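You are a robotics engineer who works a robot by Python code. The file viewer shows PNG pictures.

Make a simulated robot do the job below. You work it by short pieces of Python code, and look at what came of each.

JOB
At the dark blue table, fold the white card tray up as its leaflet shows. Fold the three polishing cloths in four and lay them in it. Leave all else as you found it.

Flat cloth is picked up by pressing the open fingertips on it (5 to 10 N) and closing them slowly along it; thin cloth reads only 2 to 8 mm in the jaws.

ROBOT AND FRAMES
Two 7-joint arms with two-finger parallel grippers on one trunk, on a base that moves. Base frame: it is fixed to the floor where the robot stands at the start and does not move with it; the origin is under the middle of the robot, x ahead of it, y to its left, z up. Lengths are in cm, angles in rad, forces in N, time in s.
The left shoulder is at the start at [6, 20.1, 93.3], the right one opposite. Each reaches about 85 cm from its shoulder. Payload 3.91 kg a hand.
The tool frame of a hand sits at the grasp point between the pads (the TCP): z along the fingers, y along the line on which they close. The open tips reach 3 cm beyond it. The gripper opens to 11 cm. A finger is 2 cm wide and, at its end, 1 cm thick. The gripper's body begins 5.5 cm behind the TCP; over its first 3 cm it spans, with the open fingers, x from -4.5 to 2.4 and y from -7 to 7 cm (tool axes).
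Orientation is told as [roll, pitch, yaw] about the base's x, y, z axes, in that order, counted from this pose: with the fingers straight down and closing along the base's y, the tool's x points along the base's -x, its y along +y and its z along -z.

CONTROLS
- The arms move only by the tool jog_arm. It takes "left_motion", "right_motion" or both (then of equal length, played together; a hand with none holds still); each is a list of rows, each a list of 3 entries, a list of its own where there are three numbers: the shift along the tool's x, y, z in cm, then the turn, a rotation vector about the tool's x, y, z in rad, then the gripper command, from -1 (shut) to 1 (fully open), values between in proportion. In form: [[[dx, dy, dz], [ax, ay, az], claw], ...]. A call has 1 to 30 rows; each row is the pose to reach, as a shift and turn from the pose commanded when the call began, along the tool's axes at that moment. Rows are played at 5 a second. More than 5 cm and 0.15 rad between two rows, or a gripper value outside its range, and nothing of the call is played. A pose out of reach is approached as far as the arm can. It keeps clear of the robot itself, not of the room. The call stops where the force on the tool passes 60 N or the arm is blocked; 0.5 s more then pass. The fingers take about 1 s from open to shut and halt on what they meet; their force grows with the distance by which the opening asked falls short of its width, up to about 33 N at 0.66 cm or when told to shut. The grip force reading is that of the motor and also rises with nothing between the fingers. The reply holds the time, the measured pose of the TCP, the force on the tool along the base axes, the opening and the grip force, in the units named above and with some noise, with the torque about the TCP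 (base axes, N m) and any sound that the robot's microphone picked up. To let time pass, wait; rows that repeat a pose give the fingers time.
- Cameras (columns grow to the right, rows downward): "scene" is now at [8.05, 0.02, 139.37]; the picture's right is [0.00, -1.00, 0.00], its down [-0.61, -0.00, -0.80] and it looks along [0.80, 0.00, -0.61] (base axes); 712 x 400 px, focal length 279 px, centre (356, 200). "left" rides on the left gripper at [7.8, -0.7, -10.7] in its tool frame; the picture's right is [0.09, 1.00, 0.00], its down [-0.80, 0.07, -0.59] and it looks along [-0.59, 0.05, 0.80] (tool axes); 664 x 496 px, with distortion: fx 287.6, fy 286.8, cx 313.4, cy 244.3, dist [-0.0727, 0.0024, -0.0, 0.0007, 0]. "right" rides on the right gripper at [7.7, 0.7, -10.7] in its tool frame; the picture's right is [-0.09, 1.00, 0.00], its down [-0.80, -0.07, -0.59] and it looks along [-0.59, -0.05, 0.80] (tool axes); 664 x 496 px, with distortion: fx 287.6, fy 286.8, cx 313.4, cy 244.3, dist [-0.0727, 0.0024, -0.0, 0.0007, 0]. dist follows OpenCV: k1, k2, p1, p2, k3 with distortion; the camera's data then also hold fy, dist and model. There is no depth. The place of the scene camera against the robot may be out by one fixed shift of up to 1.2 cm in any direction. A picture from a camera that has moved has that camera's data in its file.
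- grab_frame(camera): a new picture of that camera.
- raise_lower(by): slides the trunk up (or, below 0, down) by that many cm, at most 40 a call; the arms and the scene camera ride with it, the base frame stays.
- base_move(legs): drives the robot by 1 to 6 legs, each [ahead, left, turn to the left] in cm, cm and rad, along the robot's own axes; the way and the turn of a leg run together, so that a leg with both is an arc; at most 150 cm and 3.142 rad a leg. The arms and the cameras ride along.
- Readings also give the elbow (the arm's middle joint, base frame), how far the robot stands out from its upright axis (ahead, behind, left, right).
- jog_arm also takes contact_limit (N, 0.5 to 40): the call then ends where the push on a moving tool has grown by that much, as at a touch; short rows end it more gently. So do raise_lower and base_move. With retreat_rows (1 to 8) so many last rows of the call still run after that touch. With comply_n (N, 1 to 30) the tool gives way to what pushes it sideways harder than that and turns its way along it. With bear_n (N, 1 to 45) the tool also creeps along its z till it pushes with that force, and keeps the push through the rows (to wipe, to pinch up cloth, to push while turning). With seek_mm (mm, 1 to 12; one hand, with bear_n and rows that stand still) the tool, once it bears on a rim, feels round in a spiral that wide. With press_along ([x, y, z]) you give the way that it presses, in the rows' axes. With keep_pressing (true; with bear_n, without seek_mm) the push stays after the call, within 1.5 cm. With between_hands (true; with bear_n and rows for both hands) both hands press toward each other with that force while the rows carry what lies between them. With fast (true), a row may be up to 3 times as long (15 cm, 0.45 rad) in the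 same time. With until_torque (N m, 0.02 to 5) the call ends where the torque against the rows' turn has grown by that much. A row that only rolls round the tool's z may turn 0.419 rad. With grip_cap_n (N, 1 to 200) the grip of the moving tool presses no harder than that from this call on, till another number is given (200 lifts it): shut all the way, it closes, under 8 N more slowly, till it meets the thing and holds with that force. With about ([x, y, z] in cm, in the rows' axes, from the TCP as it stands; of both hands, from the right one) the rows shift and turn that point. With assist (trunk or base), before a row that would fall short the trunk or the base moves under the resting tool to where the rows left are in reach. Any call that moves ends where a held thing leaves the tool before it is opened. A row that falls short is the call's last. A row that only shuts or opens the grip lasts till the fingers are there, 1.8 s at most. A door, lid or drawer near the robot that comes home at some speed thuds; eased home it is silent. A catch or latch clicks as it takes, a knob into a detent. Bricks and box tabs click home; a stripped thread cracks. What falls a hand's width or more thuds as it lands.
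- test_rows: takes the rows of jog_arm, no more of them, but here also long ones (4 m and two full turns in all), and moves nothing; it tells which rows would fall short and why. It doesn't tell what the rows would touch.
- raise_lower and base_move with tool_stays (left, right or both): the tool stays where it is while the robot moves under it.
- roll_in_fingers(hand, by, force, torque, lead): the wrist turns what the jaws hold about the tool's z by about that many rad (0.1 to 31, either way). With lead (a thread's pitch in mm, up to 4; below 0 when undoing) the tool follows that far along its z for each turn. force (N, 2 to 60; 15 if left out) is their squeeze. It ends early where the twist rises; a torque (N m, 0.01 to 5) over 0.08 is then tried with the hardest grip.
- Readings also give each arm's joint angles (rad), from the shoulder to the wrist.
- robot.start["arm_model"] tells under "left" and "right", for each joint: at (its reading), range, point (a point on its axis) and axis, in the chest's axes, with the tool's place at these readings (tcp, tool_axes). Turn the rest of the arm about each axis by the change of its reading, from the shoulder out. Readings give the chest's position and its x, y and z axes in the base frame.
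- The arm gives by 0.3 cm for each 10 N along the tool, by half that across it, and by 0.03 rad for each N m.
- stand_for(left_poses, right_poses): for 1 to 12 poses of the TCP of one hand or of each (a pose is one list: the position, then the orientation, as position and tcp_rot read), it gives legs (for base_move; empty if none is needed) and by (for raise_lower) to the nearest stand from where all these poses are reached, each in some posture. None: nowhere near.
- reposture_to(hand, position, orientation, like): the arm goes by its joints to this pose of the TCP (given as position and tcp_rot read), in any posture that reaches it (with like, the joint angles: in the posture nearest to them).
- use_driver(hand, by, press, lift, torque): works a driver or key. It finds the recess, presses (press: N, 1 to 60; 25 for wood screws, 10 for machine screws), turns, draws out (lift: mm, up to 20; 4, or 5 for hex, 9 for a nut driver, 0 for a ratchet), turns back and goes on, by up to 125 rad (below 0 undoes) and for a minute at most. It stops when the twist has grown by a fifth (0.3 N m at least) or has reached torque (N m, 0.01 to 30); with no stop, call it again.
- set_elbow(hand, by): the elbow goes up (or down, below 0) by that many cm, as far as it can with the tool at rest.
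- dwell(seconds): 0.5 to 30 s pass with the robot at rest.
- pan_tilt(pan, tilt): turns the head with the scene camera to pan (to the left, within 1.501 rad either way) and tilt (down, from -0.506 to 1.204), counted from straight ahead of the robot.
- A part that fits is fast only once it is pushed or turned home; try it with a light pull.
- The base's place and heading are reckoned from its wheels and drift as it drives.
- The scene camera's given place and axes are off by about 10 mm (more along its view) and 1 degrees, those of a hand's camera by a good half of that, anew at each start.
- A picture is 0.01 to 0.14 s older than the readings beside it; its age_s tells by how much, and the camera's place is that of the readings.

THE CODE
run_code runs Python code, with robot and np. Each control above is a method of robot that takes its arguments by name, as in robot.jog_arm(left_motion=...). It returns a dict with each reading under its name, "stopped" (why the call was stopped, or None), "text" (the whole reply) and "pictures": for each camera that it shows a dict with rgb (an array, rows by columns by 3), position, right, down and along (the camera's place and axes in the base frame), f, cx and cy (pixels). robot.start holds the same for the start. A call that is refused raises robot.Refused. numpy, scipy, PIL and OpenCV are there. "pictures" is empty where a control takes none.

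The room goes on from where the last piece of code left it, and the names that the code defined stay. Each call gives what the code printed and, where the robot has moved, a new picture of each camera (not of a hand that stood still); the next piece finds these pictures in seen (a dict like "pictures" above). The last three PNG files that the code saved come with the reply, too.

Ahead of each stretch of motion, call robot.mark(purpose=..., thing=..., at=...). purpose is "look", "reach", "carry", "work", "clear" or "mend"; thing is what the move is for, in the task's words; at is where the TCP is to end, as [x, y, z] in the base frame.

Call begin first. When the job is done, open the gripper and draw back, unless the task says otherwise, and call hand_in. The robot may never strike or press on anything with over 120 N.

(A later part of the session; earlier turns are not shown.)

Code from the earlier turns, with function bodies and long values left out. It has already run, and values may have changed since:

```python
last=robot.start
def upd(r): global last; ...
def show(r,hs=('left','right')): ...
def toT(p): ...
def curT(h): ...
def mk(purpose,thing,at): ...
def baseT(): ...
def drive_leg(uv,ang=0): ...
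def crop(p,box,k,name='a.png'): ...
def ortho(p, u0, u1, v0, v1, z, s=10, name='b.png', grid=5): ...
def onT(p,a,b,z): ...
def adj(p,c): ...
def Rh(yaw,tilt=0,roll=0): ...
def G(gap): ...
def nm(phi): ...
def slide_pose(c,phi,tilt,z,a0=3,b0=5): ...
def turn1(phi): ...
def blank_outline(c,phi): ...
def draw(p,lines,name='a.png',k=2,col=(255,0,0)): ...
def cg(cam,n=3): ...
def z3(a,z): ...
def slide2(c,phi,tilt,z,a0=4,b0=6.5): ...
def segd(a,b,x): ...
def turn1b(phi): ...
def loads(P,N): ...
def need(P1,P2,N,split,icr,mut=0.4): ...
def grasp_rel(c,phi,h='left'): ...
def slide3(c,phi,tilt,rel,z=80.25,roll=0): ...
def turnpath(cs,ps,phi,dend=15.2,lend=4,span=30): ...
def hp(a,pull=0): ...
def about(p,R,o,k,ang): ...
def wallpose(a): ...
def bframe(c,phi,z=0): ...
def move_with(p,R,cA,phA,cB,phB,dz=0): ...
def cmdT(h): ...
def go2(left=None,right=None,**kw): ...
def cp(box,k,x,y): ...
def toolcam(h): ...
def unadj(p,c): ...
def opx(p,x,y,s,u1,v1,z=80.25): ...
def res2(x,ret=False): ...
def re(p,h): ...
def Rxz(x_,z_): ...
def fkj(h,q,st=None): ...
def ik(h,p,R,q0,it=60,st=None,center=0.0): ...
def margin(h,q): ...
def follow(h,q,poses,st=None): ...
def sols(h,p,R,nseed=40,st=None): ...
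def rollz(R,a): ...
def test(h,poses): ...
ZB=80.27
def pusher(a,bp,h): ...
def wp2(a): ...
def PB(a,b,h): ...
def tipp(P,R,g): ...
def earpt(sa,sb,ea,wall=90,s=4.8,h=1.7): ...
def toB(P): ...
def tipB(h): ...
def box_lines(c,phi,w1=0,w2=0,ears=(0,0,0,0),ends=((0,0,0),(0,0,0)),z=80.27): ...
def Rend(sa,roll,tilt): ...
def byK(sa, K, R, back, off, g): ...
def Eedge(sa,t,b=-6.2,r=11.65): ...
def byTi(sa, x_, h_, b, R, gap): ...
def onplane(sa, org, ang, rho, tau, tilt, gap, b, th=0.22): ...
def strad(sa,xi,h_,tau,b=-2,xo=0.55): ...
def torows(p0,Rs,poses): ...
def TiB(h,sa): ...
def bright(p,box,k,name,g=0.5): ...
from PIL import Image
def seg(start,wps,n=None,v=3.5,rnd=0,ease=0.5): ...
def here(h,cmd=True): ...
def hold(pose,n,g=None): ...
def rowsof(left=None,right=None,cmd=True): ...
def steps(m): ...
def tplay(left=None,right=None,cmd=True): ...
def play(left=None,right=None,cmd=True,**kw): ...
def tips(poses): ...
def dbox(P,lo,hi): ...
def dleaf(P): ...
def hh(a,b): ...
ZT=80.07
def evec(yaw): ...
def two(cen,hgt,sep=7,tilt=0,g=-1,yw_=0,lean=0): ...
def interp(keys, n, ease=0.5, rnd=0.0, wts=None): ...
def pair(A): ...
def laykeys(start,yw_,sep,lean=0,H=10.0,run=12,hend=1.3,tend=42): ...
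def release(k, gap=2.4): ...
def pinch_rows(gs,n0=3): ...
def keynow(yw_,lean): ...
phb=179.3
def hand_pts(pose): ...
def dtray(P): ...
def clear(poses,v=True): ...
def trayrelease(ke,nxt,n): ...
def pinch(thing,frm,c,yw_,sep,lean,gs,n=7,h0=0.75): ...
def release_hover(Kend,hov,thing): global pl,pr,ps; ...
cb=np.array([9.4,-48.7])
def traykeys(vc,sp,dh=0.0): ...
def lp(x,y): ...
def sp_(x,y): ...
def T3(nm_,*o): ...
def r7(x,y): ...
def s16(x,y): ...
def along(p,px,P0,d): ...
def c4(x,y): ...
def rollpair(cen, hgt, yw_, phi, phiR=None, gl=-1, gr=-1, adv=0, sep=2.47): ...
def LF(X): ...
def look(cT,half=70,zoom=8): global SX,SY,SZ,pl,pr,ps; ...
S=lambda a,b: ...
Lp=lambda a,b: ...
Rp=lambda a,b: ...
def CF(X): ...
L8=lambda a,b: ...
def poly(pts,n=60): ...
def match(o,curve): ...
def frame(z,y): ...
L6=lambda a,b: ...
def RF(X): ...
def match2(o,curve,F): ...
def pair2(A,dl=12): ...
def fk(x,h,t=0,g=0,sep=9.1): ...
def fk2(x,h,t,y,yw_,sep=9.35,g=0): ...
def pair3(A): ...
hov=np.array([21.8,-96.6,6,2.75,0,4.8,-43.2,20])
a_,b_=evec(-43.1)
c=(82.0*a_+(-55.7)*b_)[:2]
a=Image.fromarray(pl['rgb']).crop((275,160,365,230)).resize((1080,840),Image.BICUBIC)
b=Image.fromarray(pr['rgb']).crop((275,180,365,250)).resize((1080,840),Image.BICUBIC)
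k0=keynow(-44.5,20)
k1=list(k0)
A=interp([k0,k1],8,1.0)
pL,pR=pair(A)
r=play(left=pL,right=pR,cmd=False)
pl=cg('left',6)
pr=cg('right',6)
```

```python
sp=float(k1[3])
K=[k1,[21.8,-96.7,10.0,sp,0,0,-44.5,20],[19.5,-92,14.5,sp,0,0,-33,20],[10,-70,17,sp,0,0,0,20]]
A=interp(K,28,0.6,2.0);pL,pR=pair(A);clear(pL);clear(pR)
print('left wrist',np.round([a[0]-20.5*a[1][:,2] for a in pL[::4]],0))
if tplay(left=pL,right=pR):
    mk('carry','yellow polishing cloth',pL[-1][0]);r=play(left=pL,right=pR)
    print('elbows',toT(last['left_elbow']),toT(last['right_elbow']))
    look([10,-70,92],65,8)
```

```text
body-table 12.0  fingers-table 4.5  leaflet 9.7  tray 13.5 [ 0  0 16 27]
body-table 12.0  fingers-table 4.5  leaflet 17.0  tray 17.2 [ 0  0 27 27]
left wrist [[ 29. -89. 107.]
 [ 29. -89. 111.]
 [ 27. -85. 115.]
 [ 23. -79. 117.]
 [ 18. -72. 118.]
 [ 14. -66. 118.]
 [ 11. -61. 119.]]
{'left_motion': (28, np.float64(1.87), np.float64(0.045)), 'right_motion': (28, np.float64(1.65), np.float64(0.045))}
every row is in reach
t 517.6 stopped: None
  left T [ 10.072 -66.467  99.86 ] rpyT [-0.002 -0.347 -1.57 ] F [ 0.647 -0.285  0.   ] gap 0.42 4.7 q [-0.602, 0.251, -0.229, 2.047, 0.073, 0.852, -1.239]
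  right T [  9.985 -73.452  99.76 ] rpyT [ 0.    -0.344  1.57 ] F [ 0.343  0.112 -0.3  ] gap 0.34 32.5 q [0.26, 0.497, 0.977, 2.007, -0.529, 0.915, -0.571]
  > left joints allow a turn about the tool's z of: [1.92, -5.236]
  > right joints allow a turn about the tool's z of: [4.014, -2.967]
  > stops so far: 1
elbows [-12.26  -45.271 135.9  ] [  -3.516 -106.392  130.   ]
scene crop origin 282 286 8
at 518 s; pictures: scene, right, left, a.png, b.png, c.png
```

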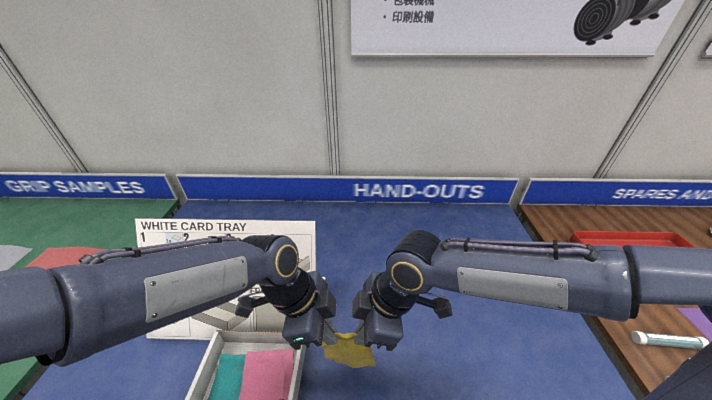

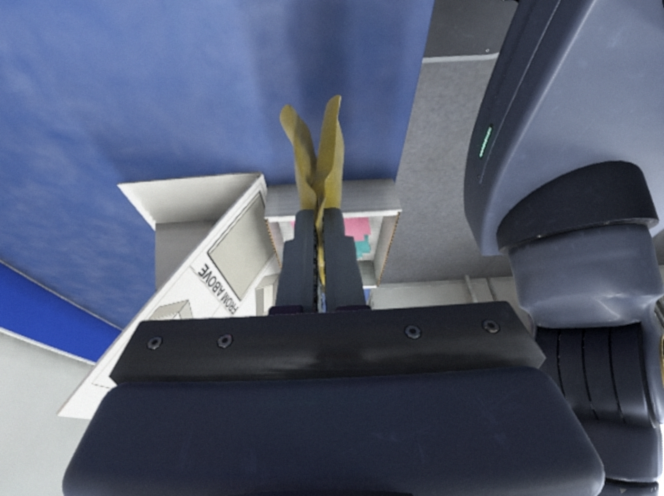

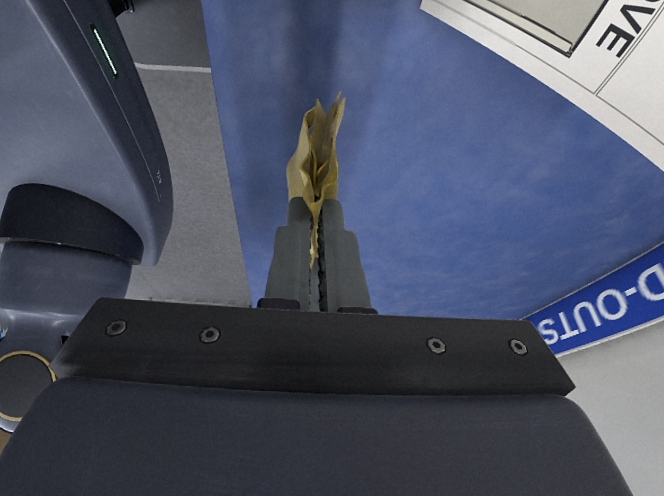

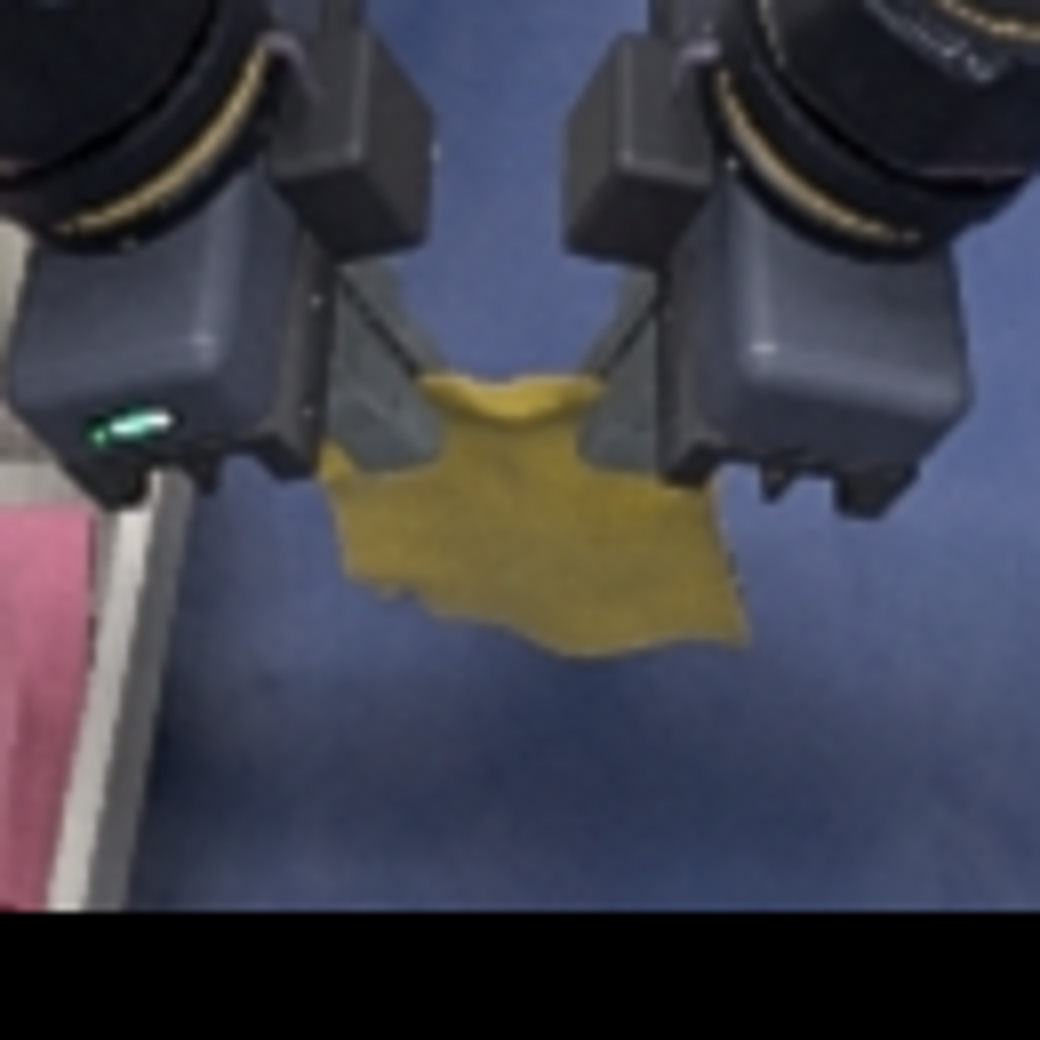

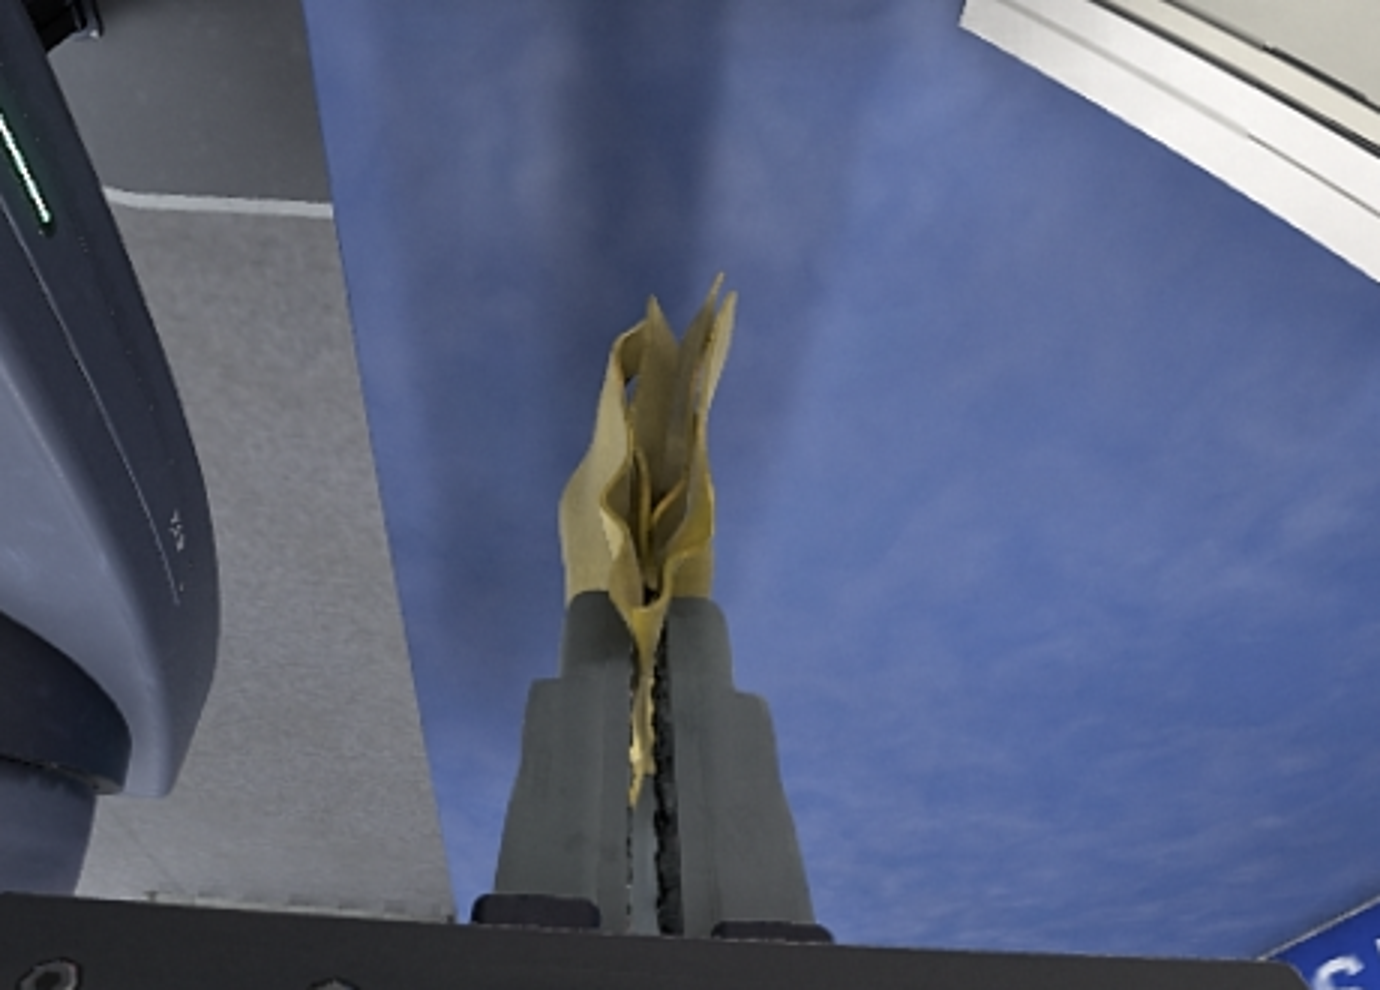

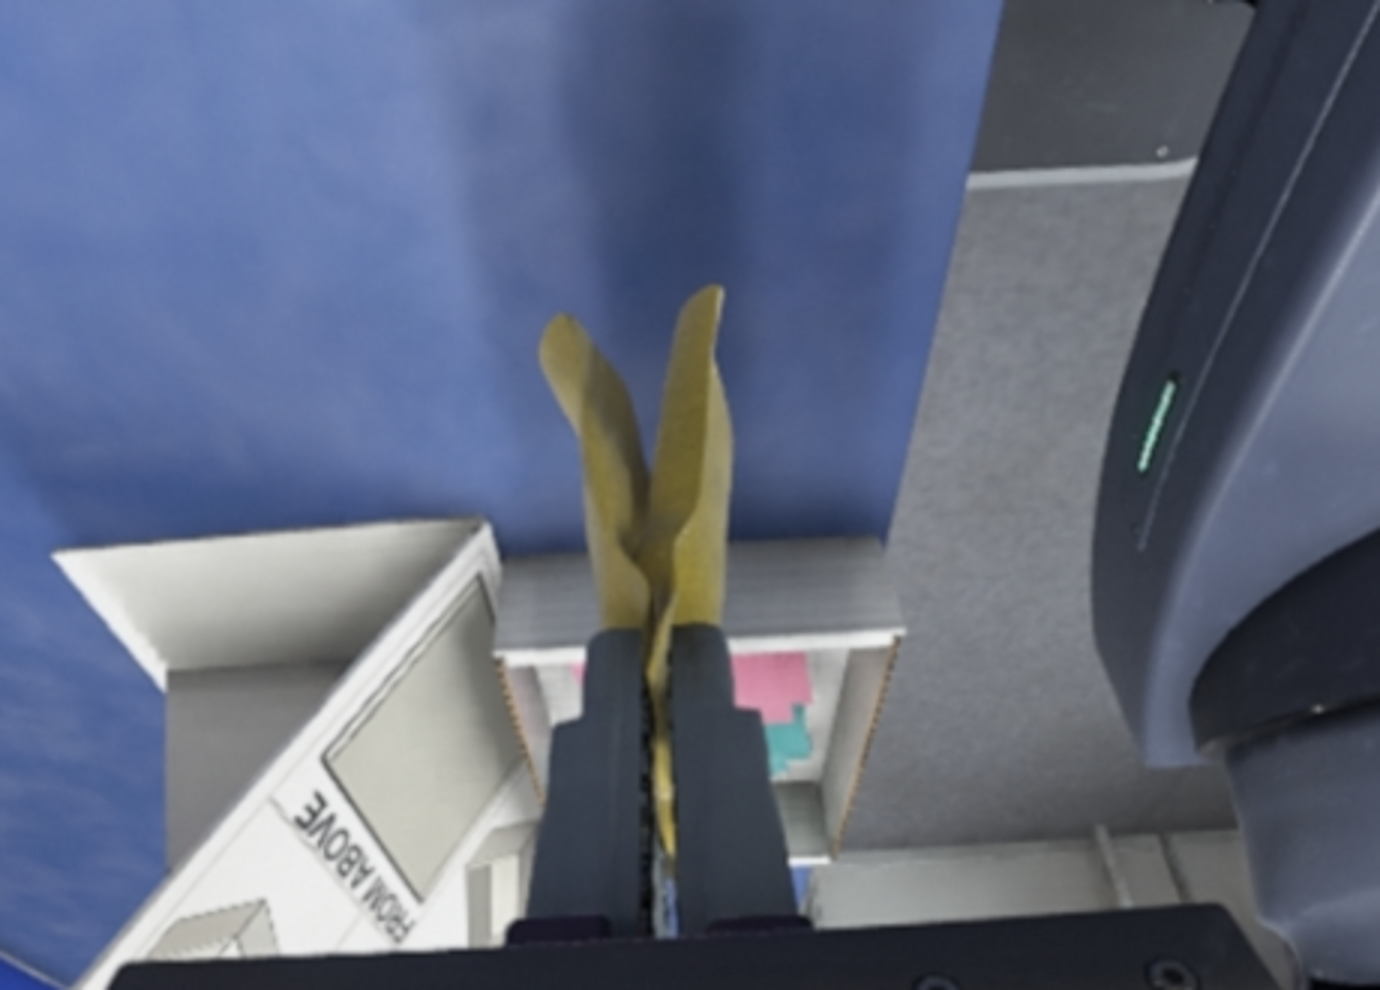

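```python
leg=drive_leg([-39,-64],0);print(baseT(),leg)
mk('carry','yellow polishing cloth',curT('left')[0]+np.array([-13.8,8.3,0]))
r=upd(robot.base_move(legs=[leg]));show(r);print(baseT())
ps=cg('scene',6);pl=cg('left',4);pr=cg('right',4)
print(cb,phb,ZB)
```

```text
(array([-25.224, -72.286]), 0.0020000000000000018) [-13.767688538801751, 8.299849850624218, -0.0020000000000000018]
t 519.3 stopped: None
  left T [ -3.485 -58.289  99.84 ] rpyT [-0.003 -0.347 -1.573] F [ 0.428 -0.327 -0.1  ] gap 0.42 5.0 q [-0.602, 0.253, -0.229, 2.046, 0.073, 0.853, -1.239]
  right T [ -3.603 -65.276  99.7  ] rpyT [ 0.003 -0.344  1.566] F [ 0.262 -0.177  0.1  ] gap 0.34 33.1 q [0.26, 0.499, 0.976, 2.005, -0.531, 0.916, -0.571]
  > stops so far: 1
(array([-39.185, -63.548]), 0.0010000000000000009)
[  9.4 -48.7] 179.3 80.27
at 520 s; pictures: scene, right, left
```

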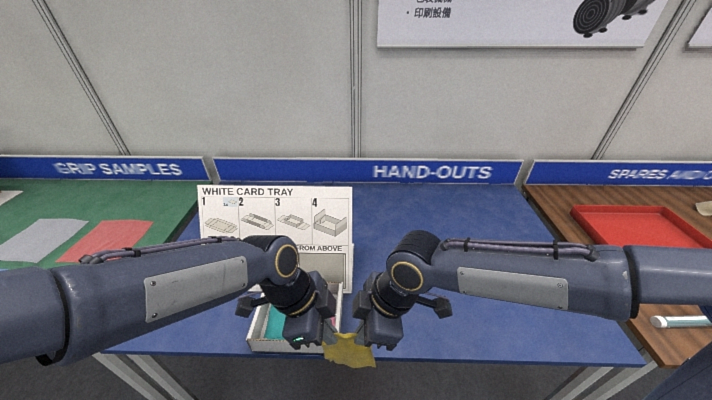

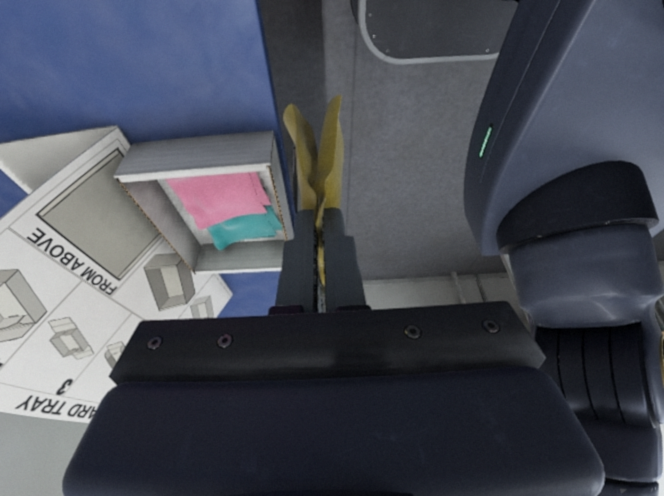

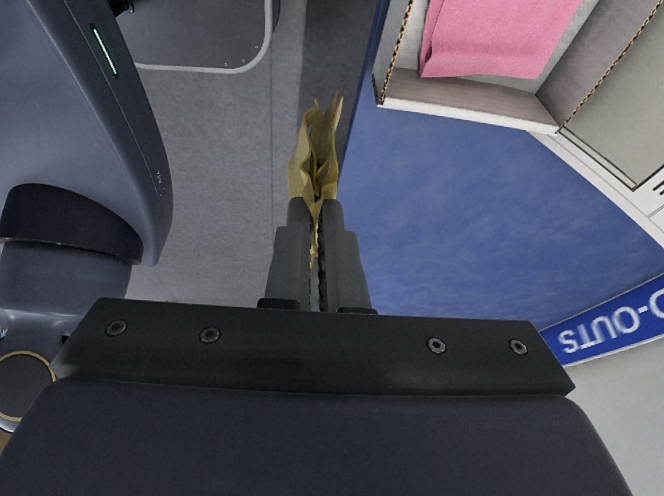

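```python
Ln=box_lines(cb,phb,90,90,(90,)*4,((90,)*3,)*2)
a=draw(pr,Ln,None,5)[550:1450,450:1600];b=draw(pl,Ln,None,5)[0:900,1750:2900]
Image.fromarray(np.vstack([a,b])).save('a.png')
crop(pr,(100,115,310,290),6,'b.png')
Image.fromarray(np.hstack([ortho(p,-3,22,-63,-34,ZT+5.4,s=28,name=None,grid=2) for p in(pl,pr)])).save('c.png')
```

```text
at 520 s; pictures: a.png, b.png, c.png
```

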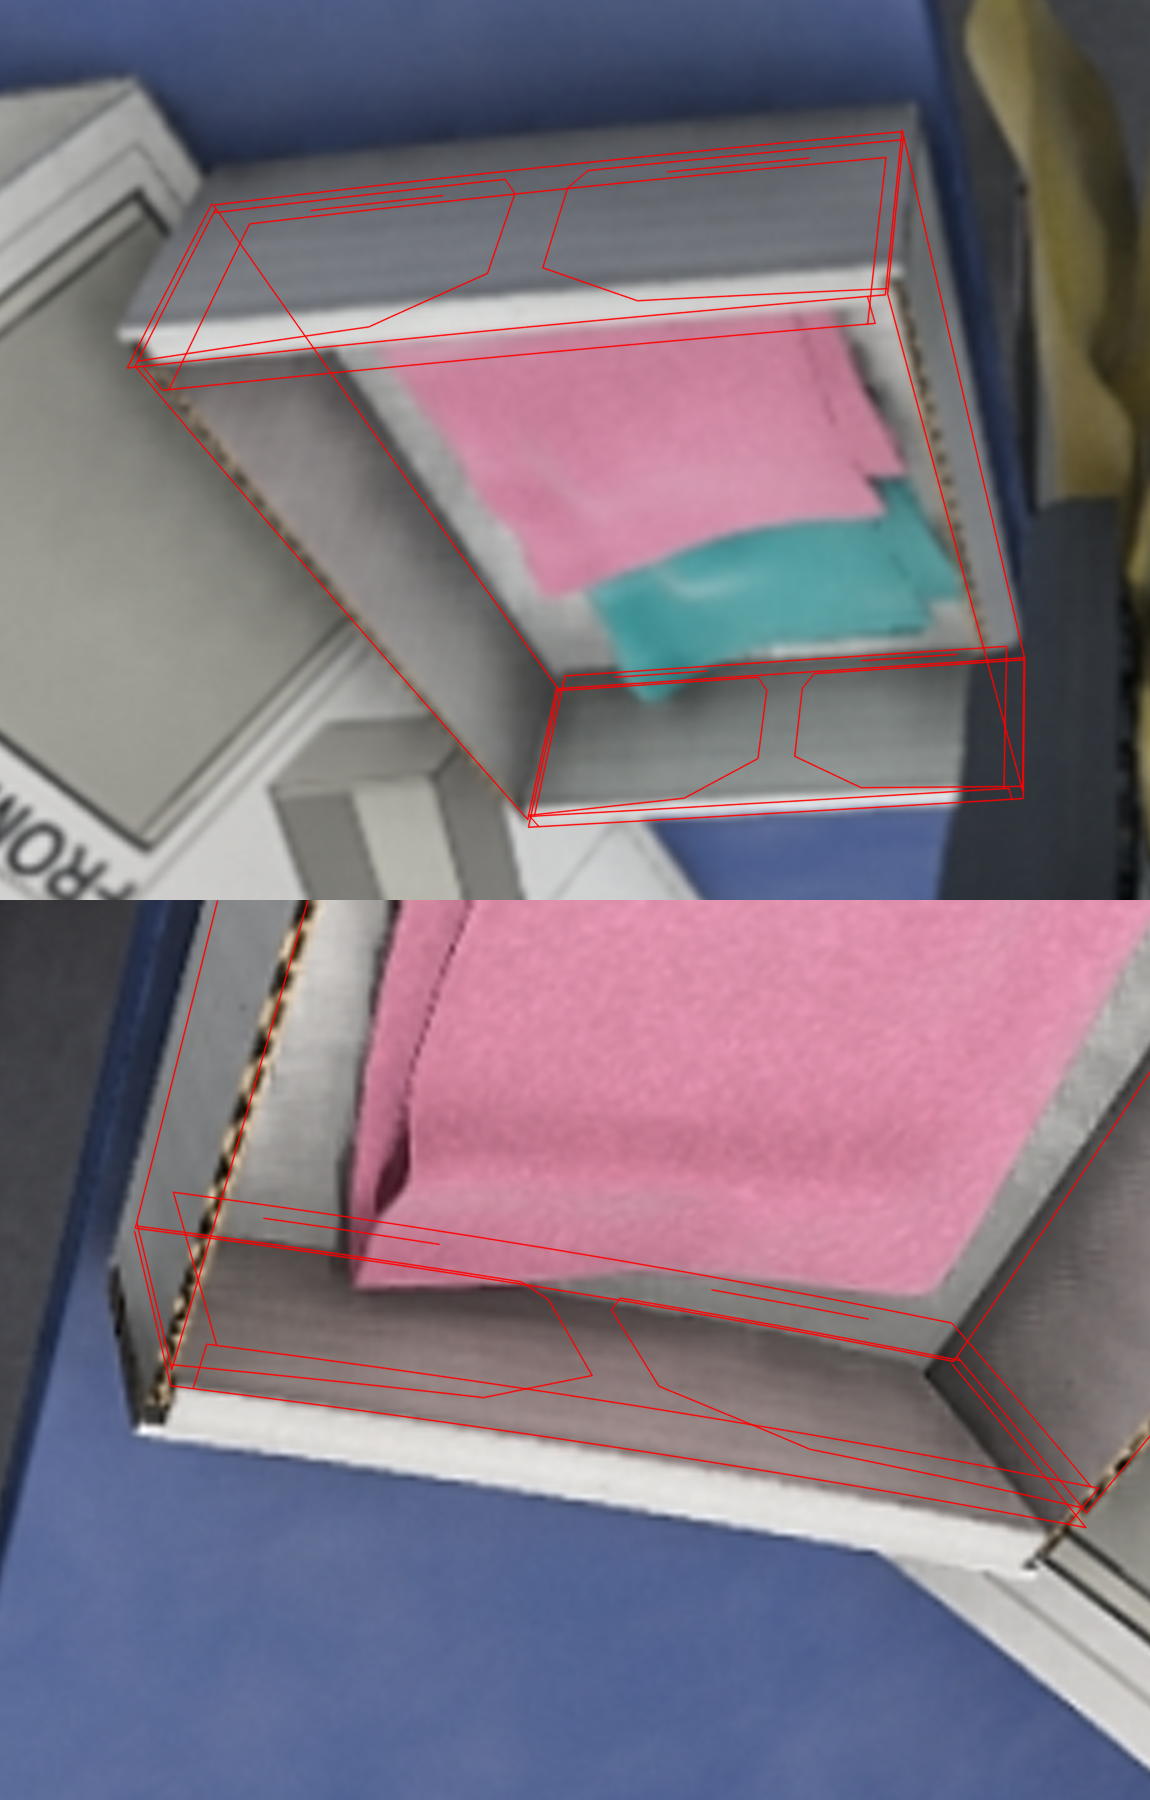

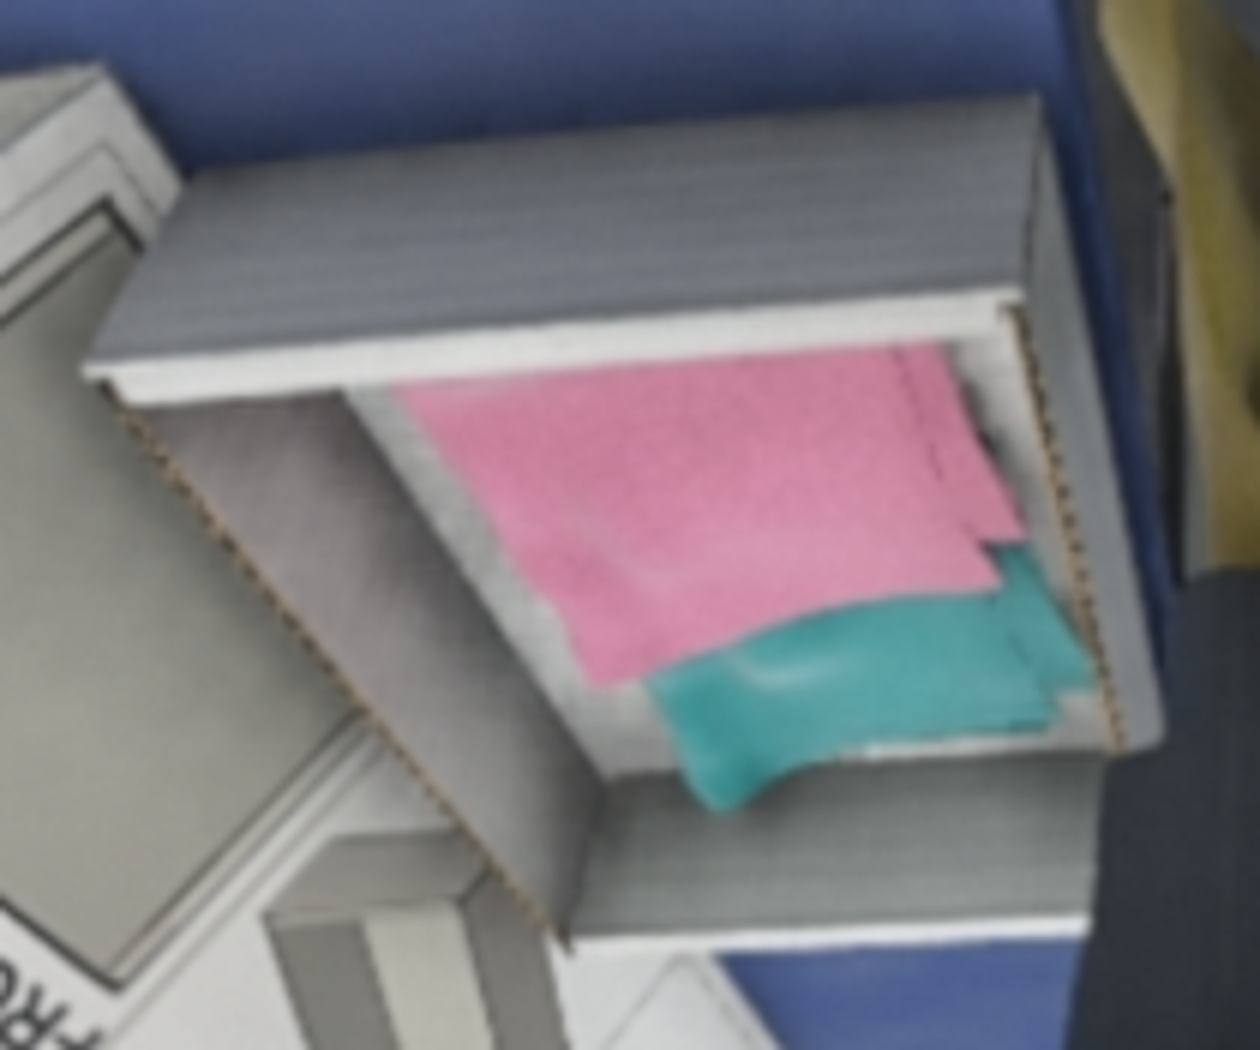

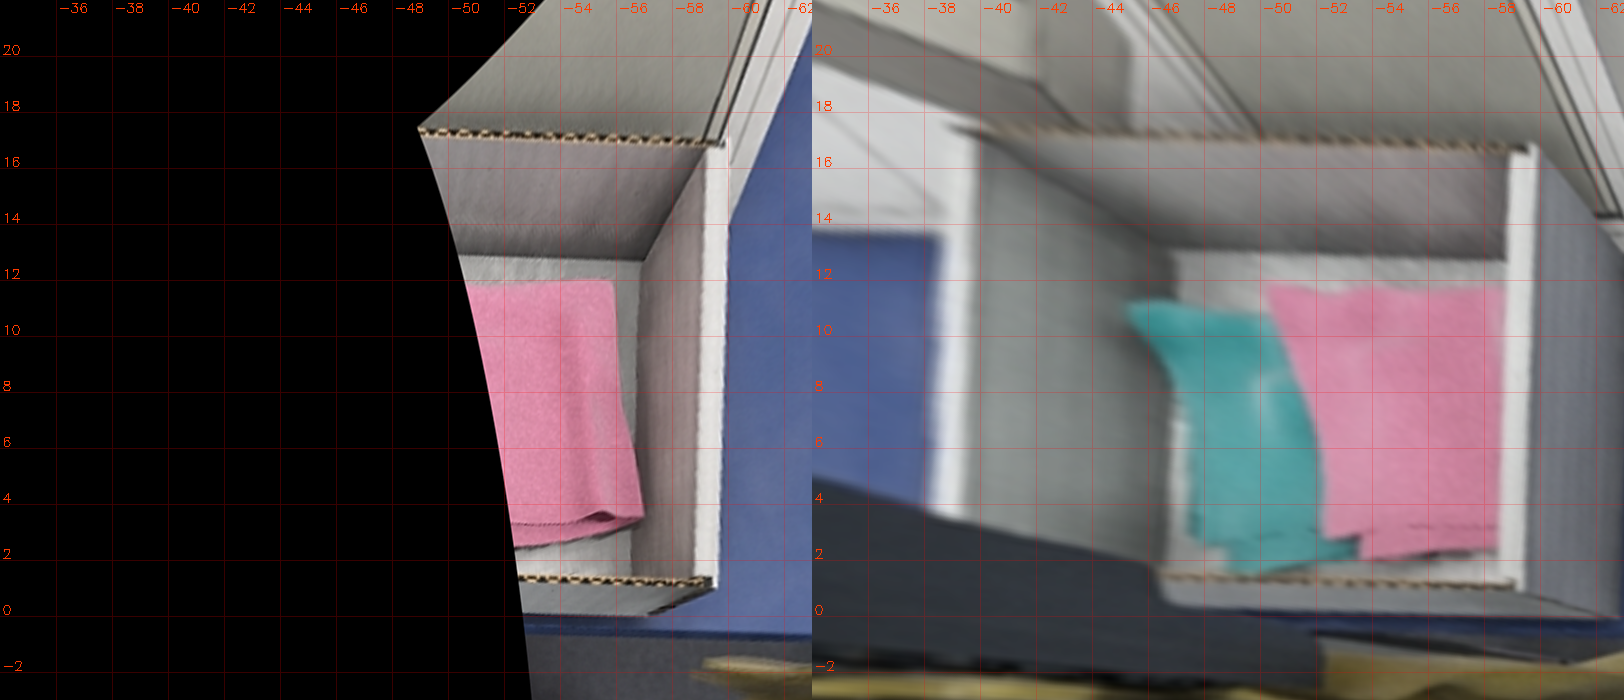

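```python
cb=np.array([9.25,-49.35]);phb=178.5;OFF=np.array([0.3,-2.0,0])
print(T3('pink back-left corner',(pr,100+592/6,115+685/6),(ps,0,0)) if False else '')
kn=keynow(0,20);print(kn)
KT=traykeys(-49.3,sp,1.6)
A1=interp([kn,[-5.3,-53,14.2,sp,-9,0,0,20],KT[0]],11,0.5,1.5)
A2=interp(KT,24,0.5,0.8)
for A in(A1,A2):
    pL,pR=pair(A);clear(pL);clear(pR)
pL,pR=pair(A1);print(tplay(left=pL,right=pR))
pL,pR=pair(np.vstack([A1[::3],A2]));print(robot.test_rows(**rowsof(pL,pR))['text'])
print(np.round(KT,1))
```

```text
[np.float64(-3.5518305474703062), np.float64(-61.7866613402487), np.float64(16.87729716784682), np.float64(2.4780635639328903), 0, 0, 0, 20]
body-table 18.3  fingers-table 13.6  leaflet 21.6  tray 9.4 [10 10 10 10]
body-table 18.3  fingers-table 13.6  leaflet 21.6  tray 9.3 [10 10 10 10]
body-table 8.8  fingers-table 2.7  leaflet 1.6  tray 2.5 [16 23 23 12]
body-table 8.8  fingers-table 2.7  leaflet 1.6  tray 2.5 [16 23 23 23]
{'left_motion': (11, np.float64(1.55), np.float64(0.028)), 'right_motion': (11, np.float64(1.55), np.float64(0.028))}
every row is in reach
True
every row is in reach
[[ -5.8 -49.3  13.    2.5 -14.    0.    0.   20. ]
 [ -3.2 -49.3  12.    2.5 -20.    0.    0.   20. ]
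 [  0.2 -49.3  10.    2.5 -22.    0.    0.   20. ]
 [  3.8 -49.3   7.5   2.5 -22.    0.    0.   20. ]
 [  5.8 -49.3   5.6   2.5 -22.    0.    0.   20. ]
 [  7.4 -49.3   4.4   2.5 -20.    0.    0.   20. ]
 [  9.8 -49.3   4.1   2.5 -16.    0.    0.   20. ]
 [ 11.8 -49.3   3.8   2.5 -11.    0.    0.   20. ]
 [ 12.4 -49.3   3.2   2.5 -10.    0.    0.   20. ]]
at 520 s; pictures: scene
```

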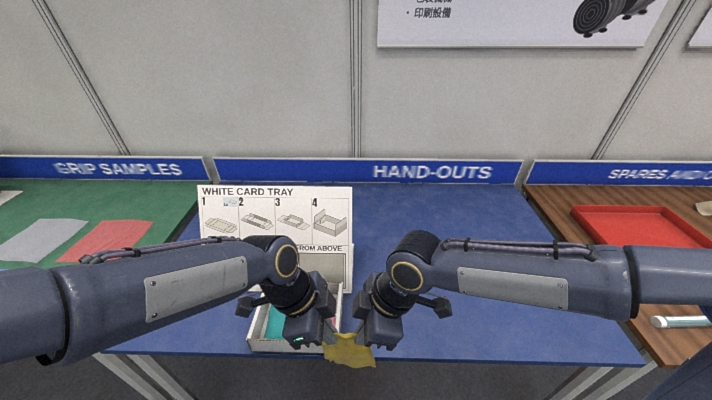

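```python
Kall=[kn,[-5.0,-53.5,14.3,sp,-9,0,0,20],[-4.6,-49.6,12.6,sp,-17,0,0,20]]+KT[2:]
Dn=interp(Kall,399,0.0,0.9)
v=np.interp(np.arange(30),[0,3,7,12,24,29],[0.45,1.75,1.7,1.2,1.05,0.3]);s=np.cumsum(v)/v.sum()
A=np.stack([np.interp(s*399,np.arange(1,400),Dn[:,j]) for j in range(8)],1)
pL,pR=pair(A);cl=np.minimum(clear(pL),clear(pR))
print(np.round(A[::3,:5],1))
if cl[:,2:].min()>0.65 and tplay(left=pL,right=pR):
    mk('carry','yellow polishing cloth (lay it in the tray)',pL[-1][0]);r=play(left=pL,right=pR)
    print('elbows',toT(last['left_elbow']),toT(last['right_elbow']))
    look([9,-49.3,83],50,10)
```

```text
body-table 8.8  fingers-table 2.7  leaflet 1.6  tray 2.5 [22 29 29 17]
body-table 8.8  fingers-table 2.7  leaflet 1.6  tray 2.5 [22 29 29 29]
[[ -3.6 -61.4  16.8   2.5  -0.4]
 [ -4.2 -57.8  15.6   2.5  -4.3]
 [ -4.9 -53.1  14.1   2.5  -9.8]
 [ -4.1 -49.6  12.4   2.5 -17.4]
 [ -0.9 -49.4  10.6   2.5 -20.9]
 [  2.  -49.3   8.7   2.5 -22. ]
 [  4.7 -49.3   6.6   2.5 -22. ]
 [  7.2 -49.3   4.6   2.5 -20.2]
 [ 10.  -49.3   4.1   2.5 -15.3]
 [ 11.9 -49.3   3.6   2.5 -11. ]]
{'left_motion': (30, np.float64(1.67), np.float64(0.049)), 'right_motion': (30, np.float64(1.67), np.float64(0.049))}
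every row is in reach
t 526.8 stopped: None
  left T [ 12.87  -45.682  86.17 ] rpyT [-0.185 -0.346 -1.507] F [ 0.277 -0.493 -0.3  ] gap 0.42 4.9 q [-0.087, 0.836, -0.278, 1.435, 0.218, 1.065, -1.749]
  right T [ 12.865 -52.711  86.13 ] rpyT [ 0.18  -0.342  1.511] F [-0.069  0.123 -0.2  ] gap 0.34 32.8 q [-0.11, 1.255, 0.682, 1.155, -0.663, 1.093, -0.714]
  > left joints allow a turn about the tool's z of: [2.094, -5.236]
  > right joints allow a turn about the tool's z of: [4.538, -2.443]
  > stops so far: 1
elbows [ -7.834 -37.995 125.6  ] [ -0.981 -84.36  114.6  ]
scene crop origin 250 265 10
at 527 s; pictures: scene, right, left, a.png, b.png, c.png
```

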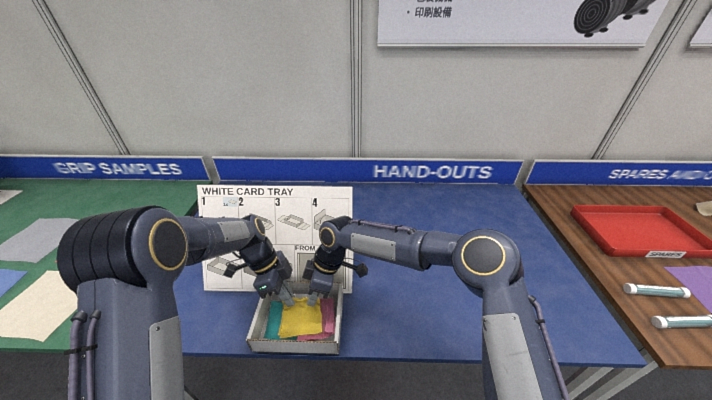

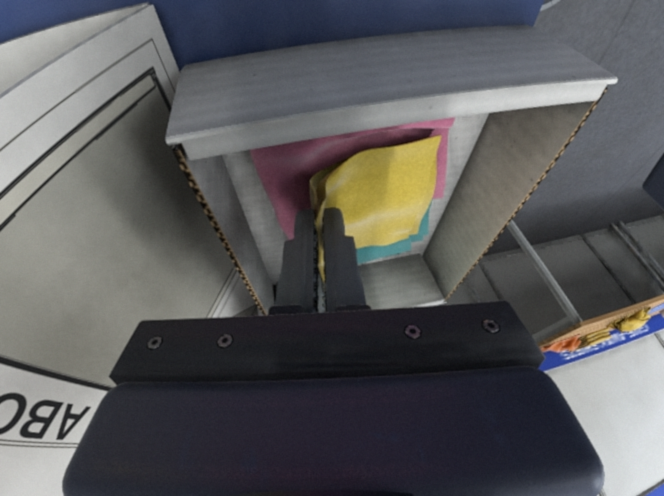

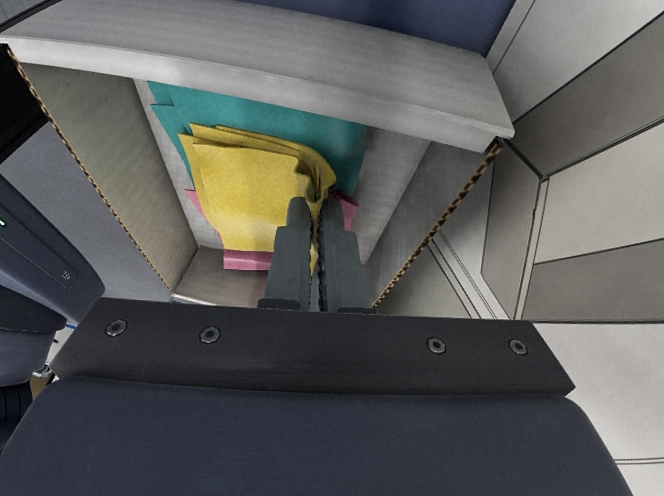

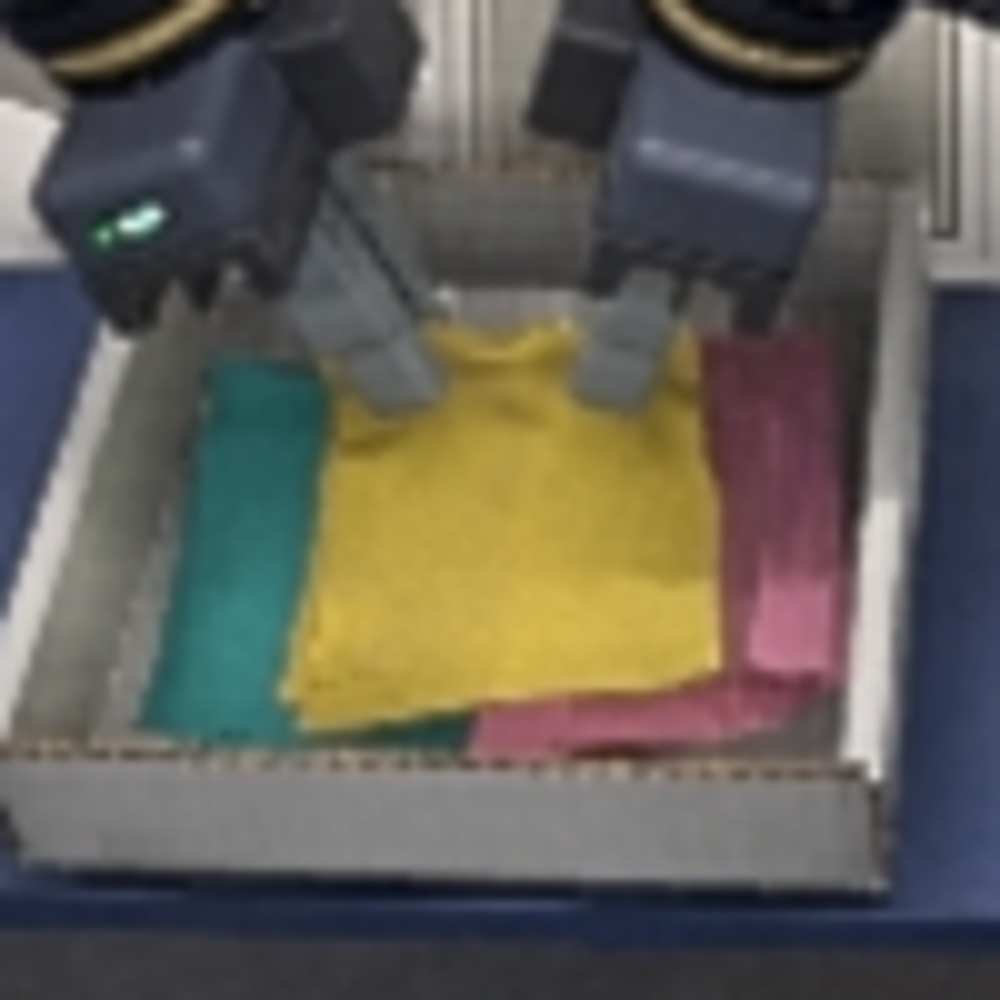

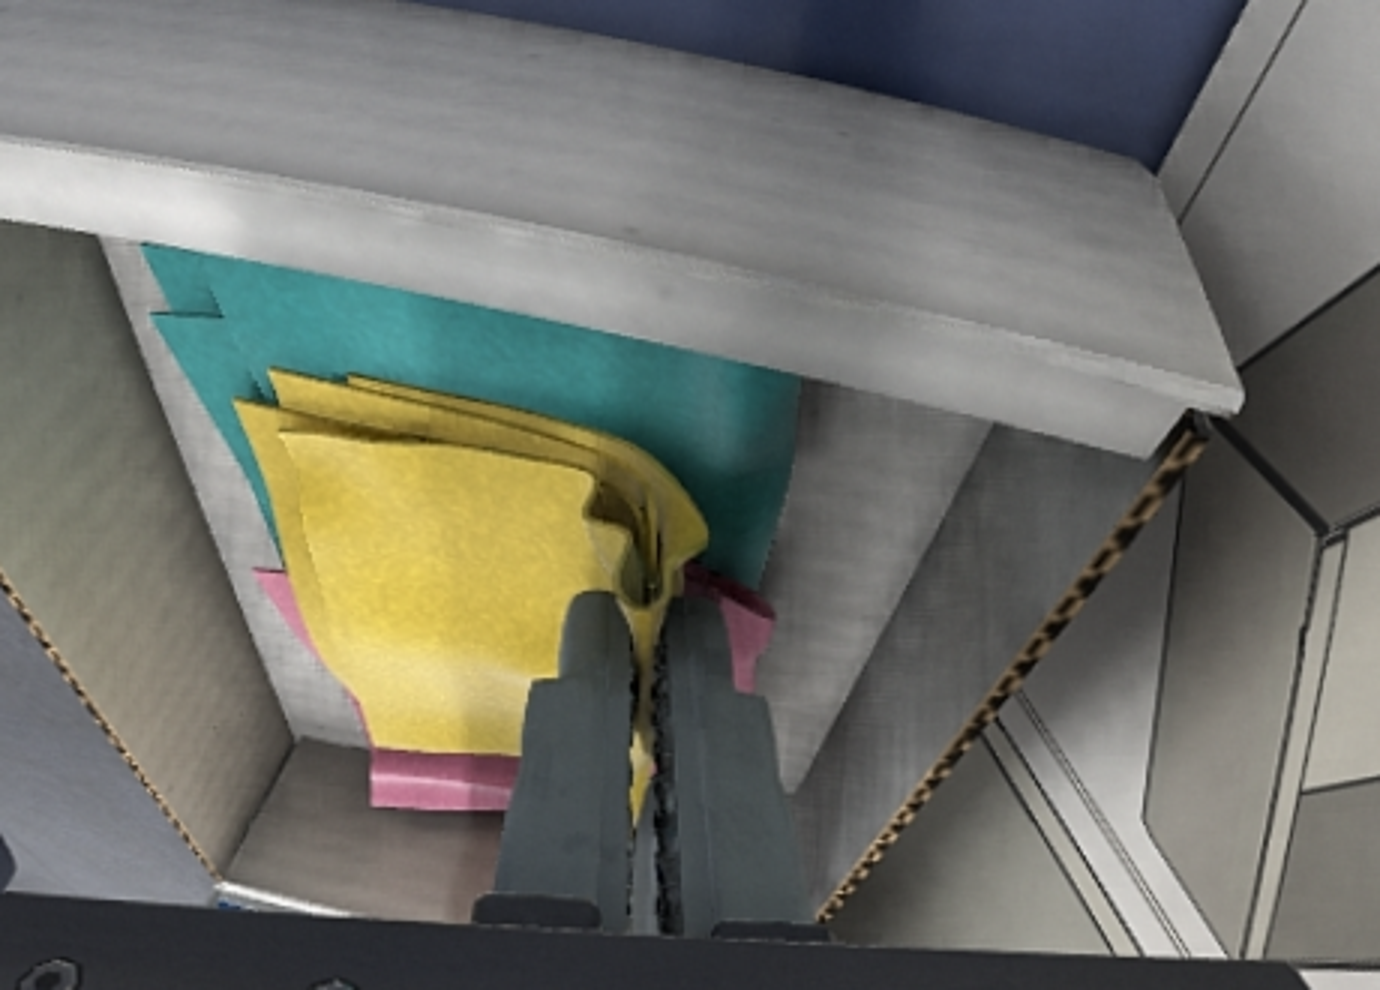

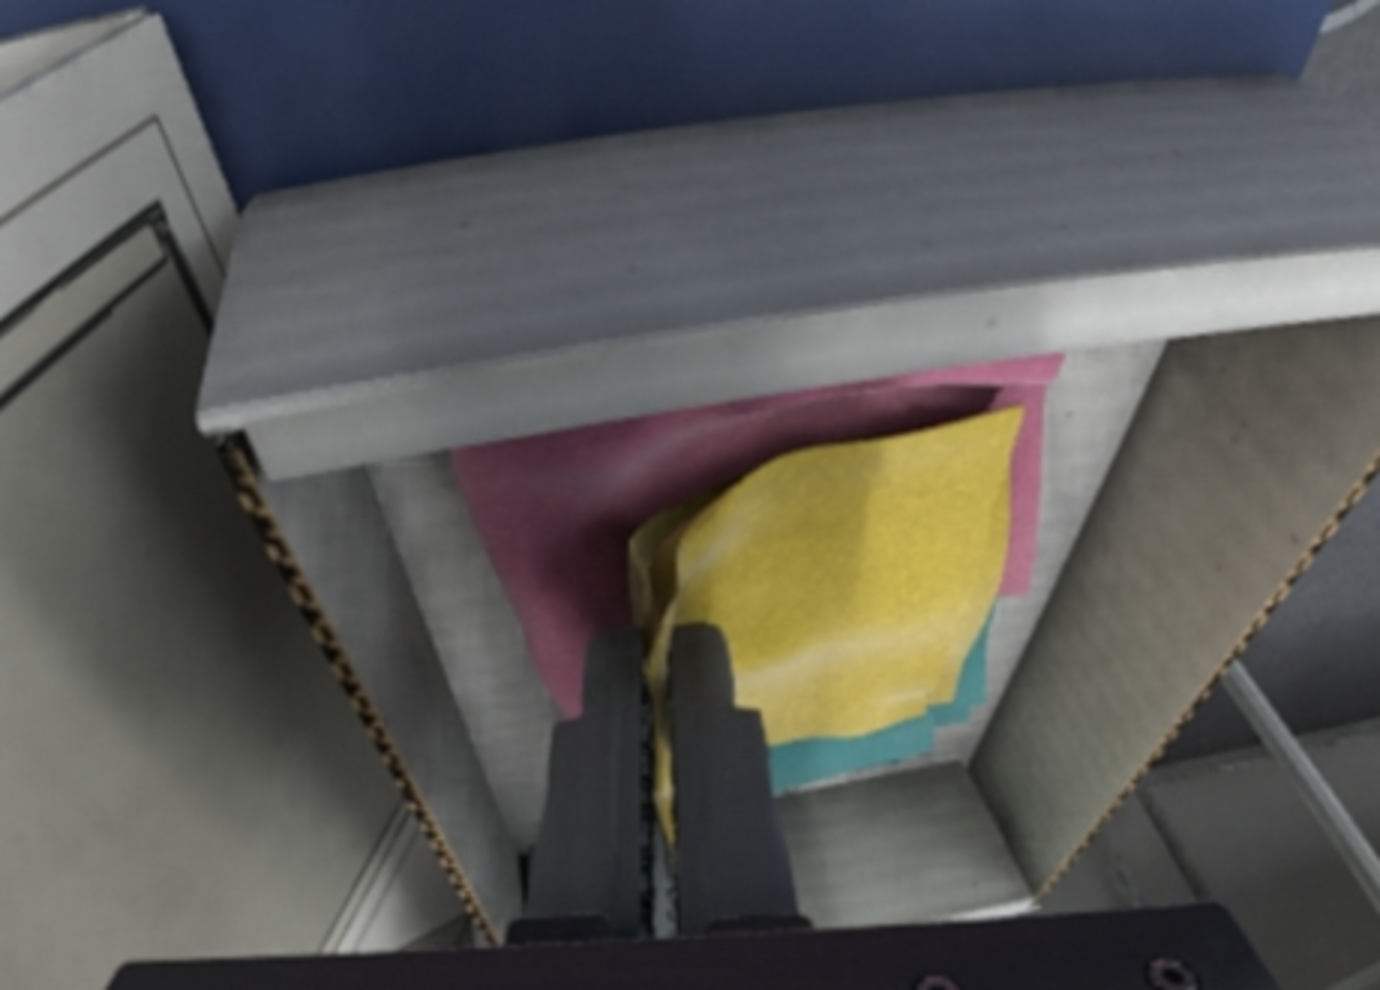

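```python
ke=np.array(KT[-1],float)
k1=ke.copy();k1[0]+=0.45;k1[5]=2.0
k2=k1.copy();k2[0]+=1.35;k2[2]+=2.5;k2[4]=-8
k3=k2.copy();k3[0]-=0.3;k3[2]=9.2;k3[4]=-3;k3[5]=3.2
k4=np.array([9,-49.3,14,6,0,5.5,0,17]);k5=np.array([1,-49.3,18,15,0,8,0,10])
Dn=interp([k1,k2,k3,k4,k5],399,0.0,1.0)
v=np.interp(np.arange(27),[0,6,13,20,26],[0.35,0.8,1.8,2.0,0.5]);s=np.cumsum(v)/v.sum()
kh=ke.copy();kh[0]+=0.15;kh[5]=2.0
A=np.vstack([[kh,k1,k1],np.stack([np.interp(s*399,np.arange(1,400),Dn[:,j]) for j in range(8)],1)])
pL,pR=pair(A);cl=np.minimum(clear(pL),clear(pR));print(np.round(cl[:14].T,1));print(np.round(A[:14,:6],1))
print(tplay(left=pL,right=pR))
```

```text
body-table 9.1  fingers-table 2.6  leaflet 1.2  tray 1.0 [0 0 1 5]
body-table 9.1  fingers-table 2.6  leaflet 1.2  tray 0.8 [0 0 1 5]
[[ 9.1  9.1  9.1  9.4  9.7 10.1 10.5 11.  11.6 12.3 13.1 14.1 15.2 16.2]
 [ 2.6  2.6  2.6  2.8  3.1  3.5  3.9  4.4  4.9  5.5  6.2  7.1  8.   8.9]
 [ 1.5  1.2  1.2  1.2  1.3  1.3  1.4  1.5  1.6  1.9  2.4  3.1  3.8  4.7]
 [ 1.4  1.1  1.1  1.   0.9  0.8  0.9  1.1  1.   0.9  1.2  1.9  2.8  3.7]]
[[ 12.6 -49.3   3.2   2.5 -10.    2. ]
 [ 12.9 -49.3   3.2   2.5 -10.    2. ]
 [ 12.9 -49.3   3.2   2.5 -10.    2. ]
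 [ 13.  -49.3   3.5   2.5  -9.8   2. ]
 [ 13.2 -49.3   3.8   2.5  -9.6   2. ]
 [ 13.4 -49.3   4.1   2.5  -9.3   2. ]
 [ 13.6 -49.3   4.5   2.5  -9.    2. ]
 [ 13.8 -49.3   5.    2.5  -8.6   2. ]
 [ 14.  -49.3   5.5   2.5  -8.1   2. ]
 [ 14.2 -49.3   6.1   2.5  -7.4   2.2]
 [ 14.2 -49.3   6.8   2.5  -6.5   2.4]
 [ 14.1 -49.3   7.6   2.5  -5.3   2.6]
 [ 14.  -49.3   8.5   2.5  -4.    3. ]
 [ 13.6 -49.3   9.4   2.7  -2.9   3.3]]
{'left_motion': (30, np.float64(1.57), np.float64(0.023)), 'right_motion': (30, np.float64(1.57), np.float64(0.023))}
every row is in reach
True
at 527 s; pictures: scene
```

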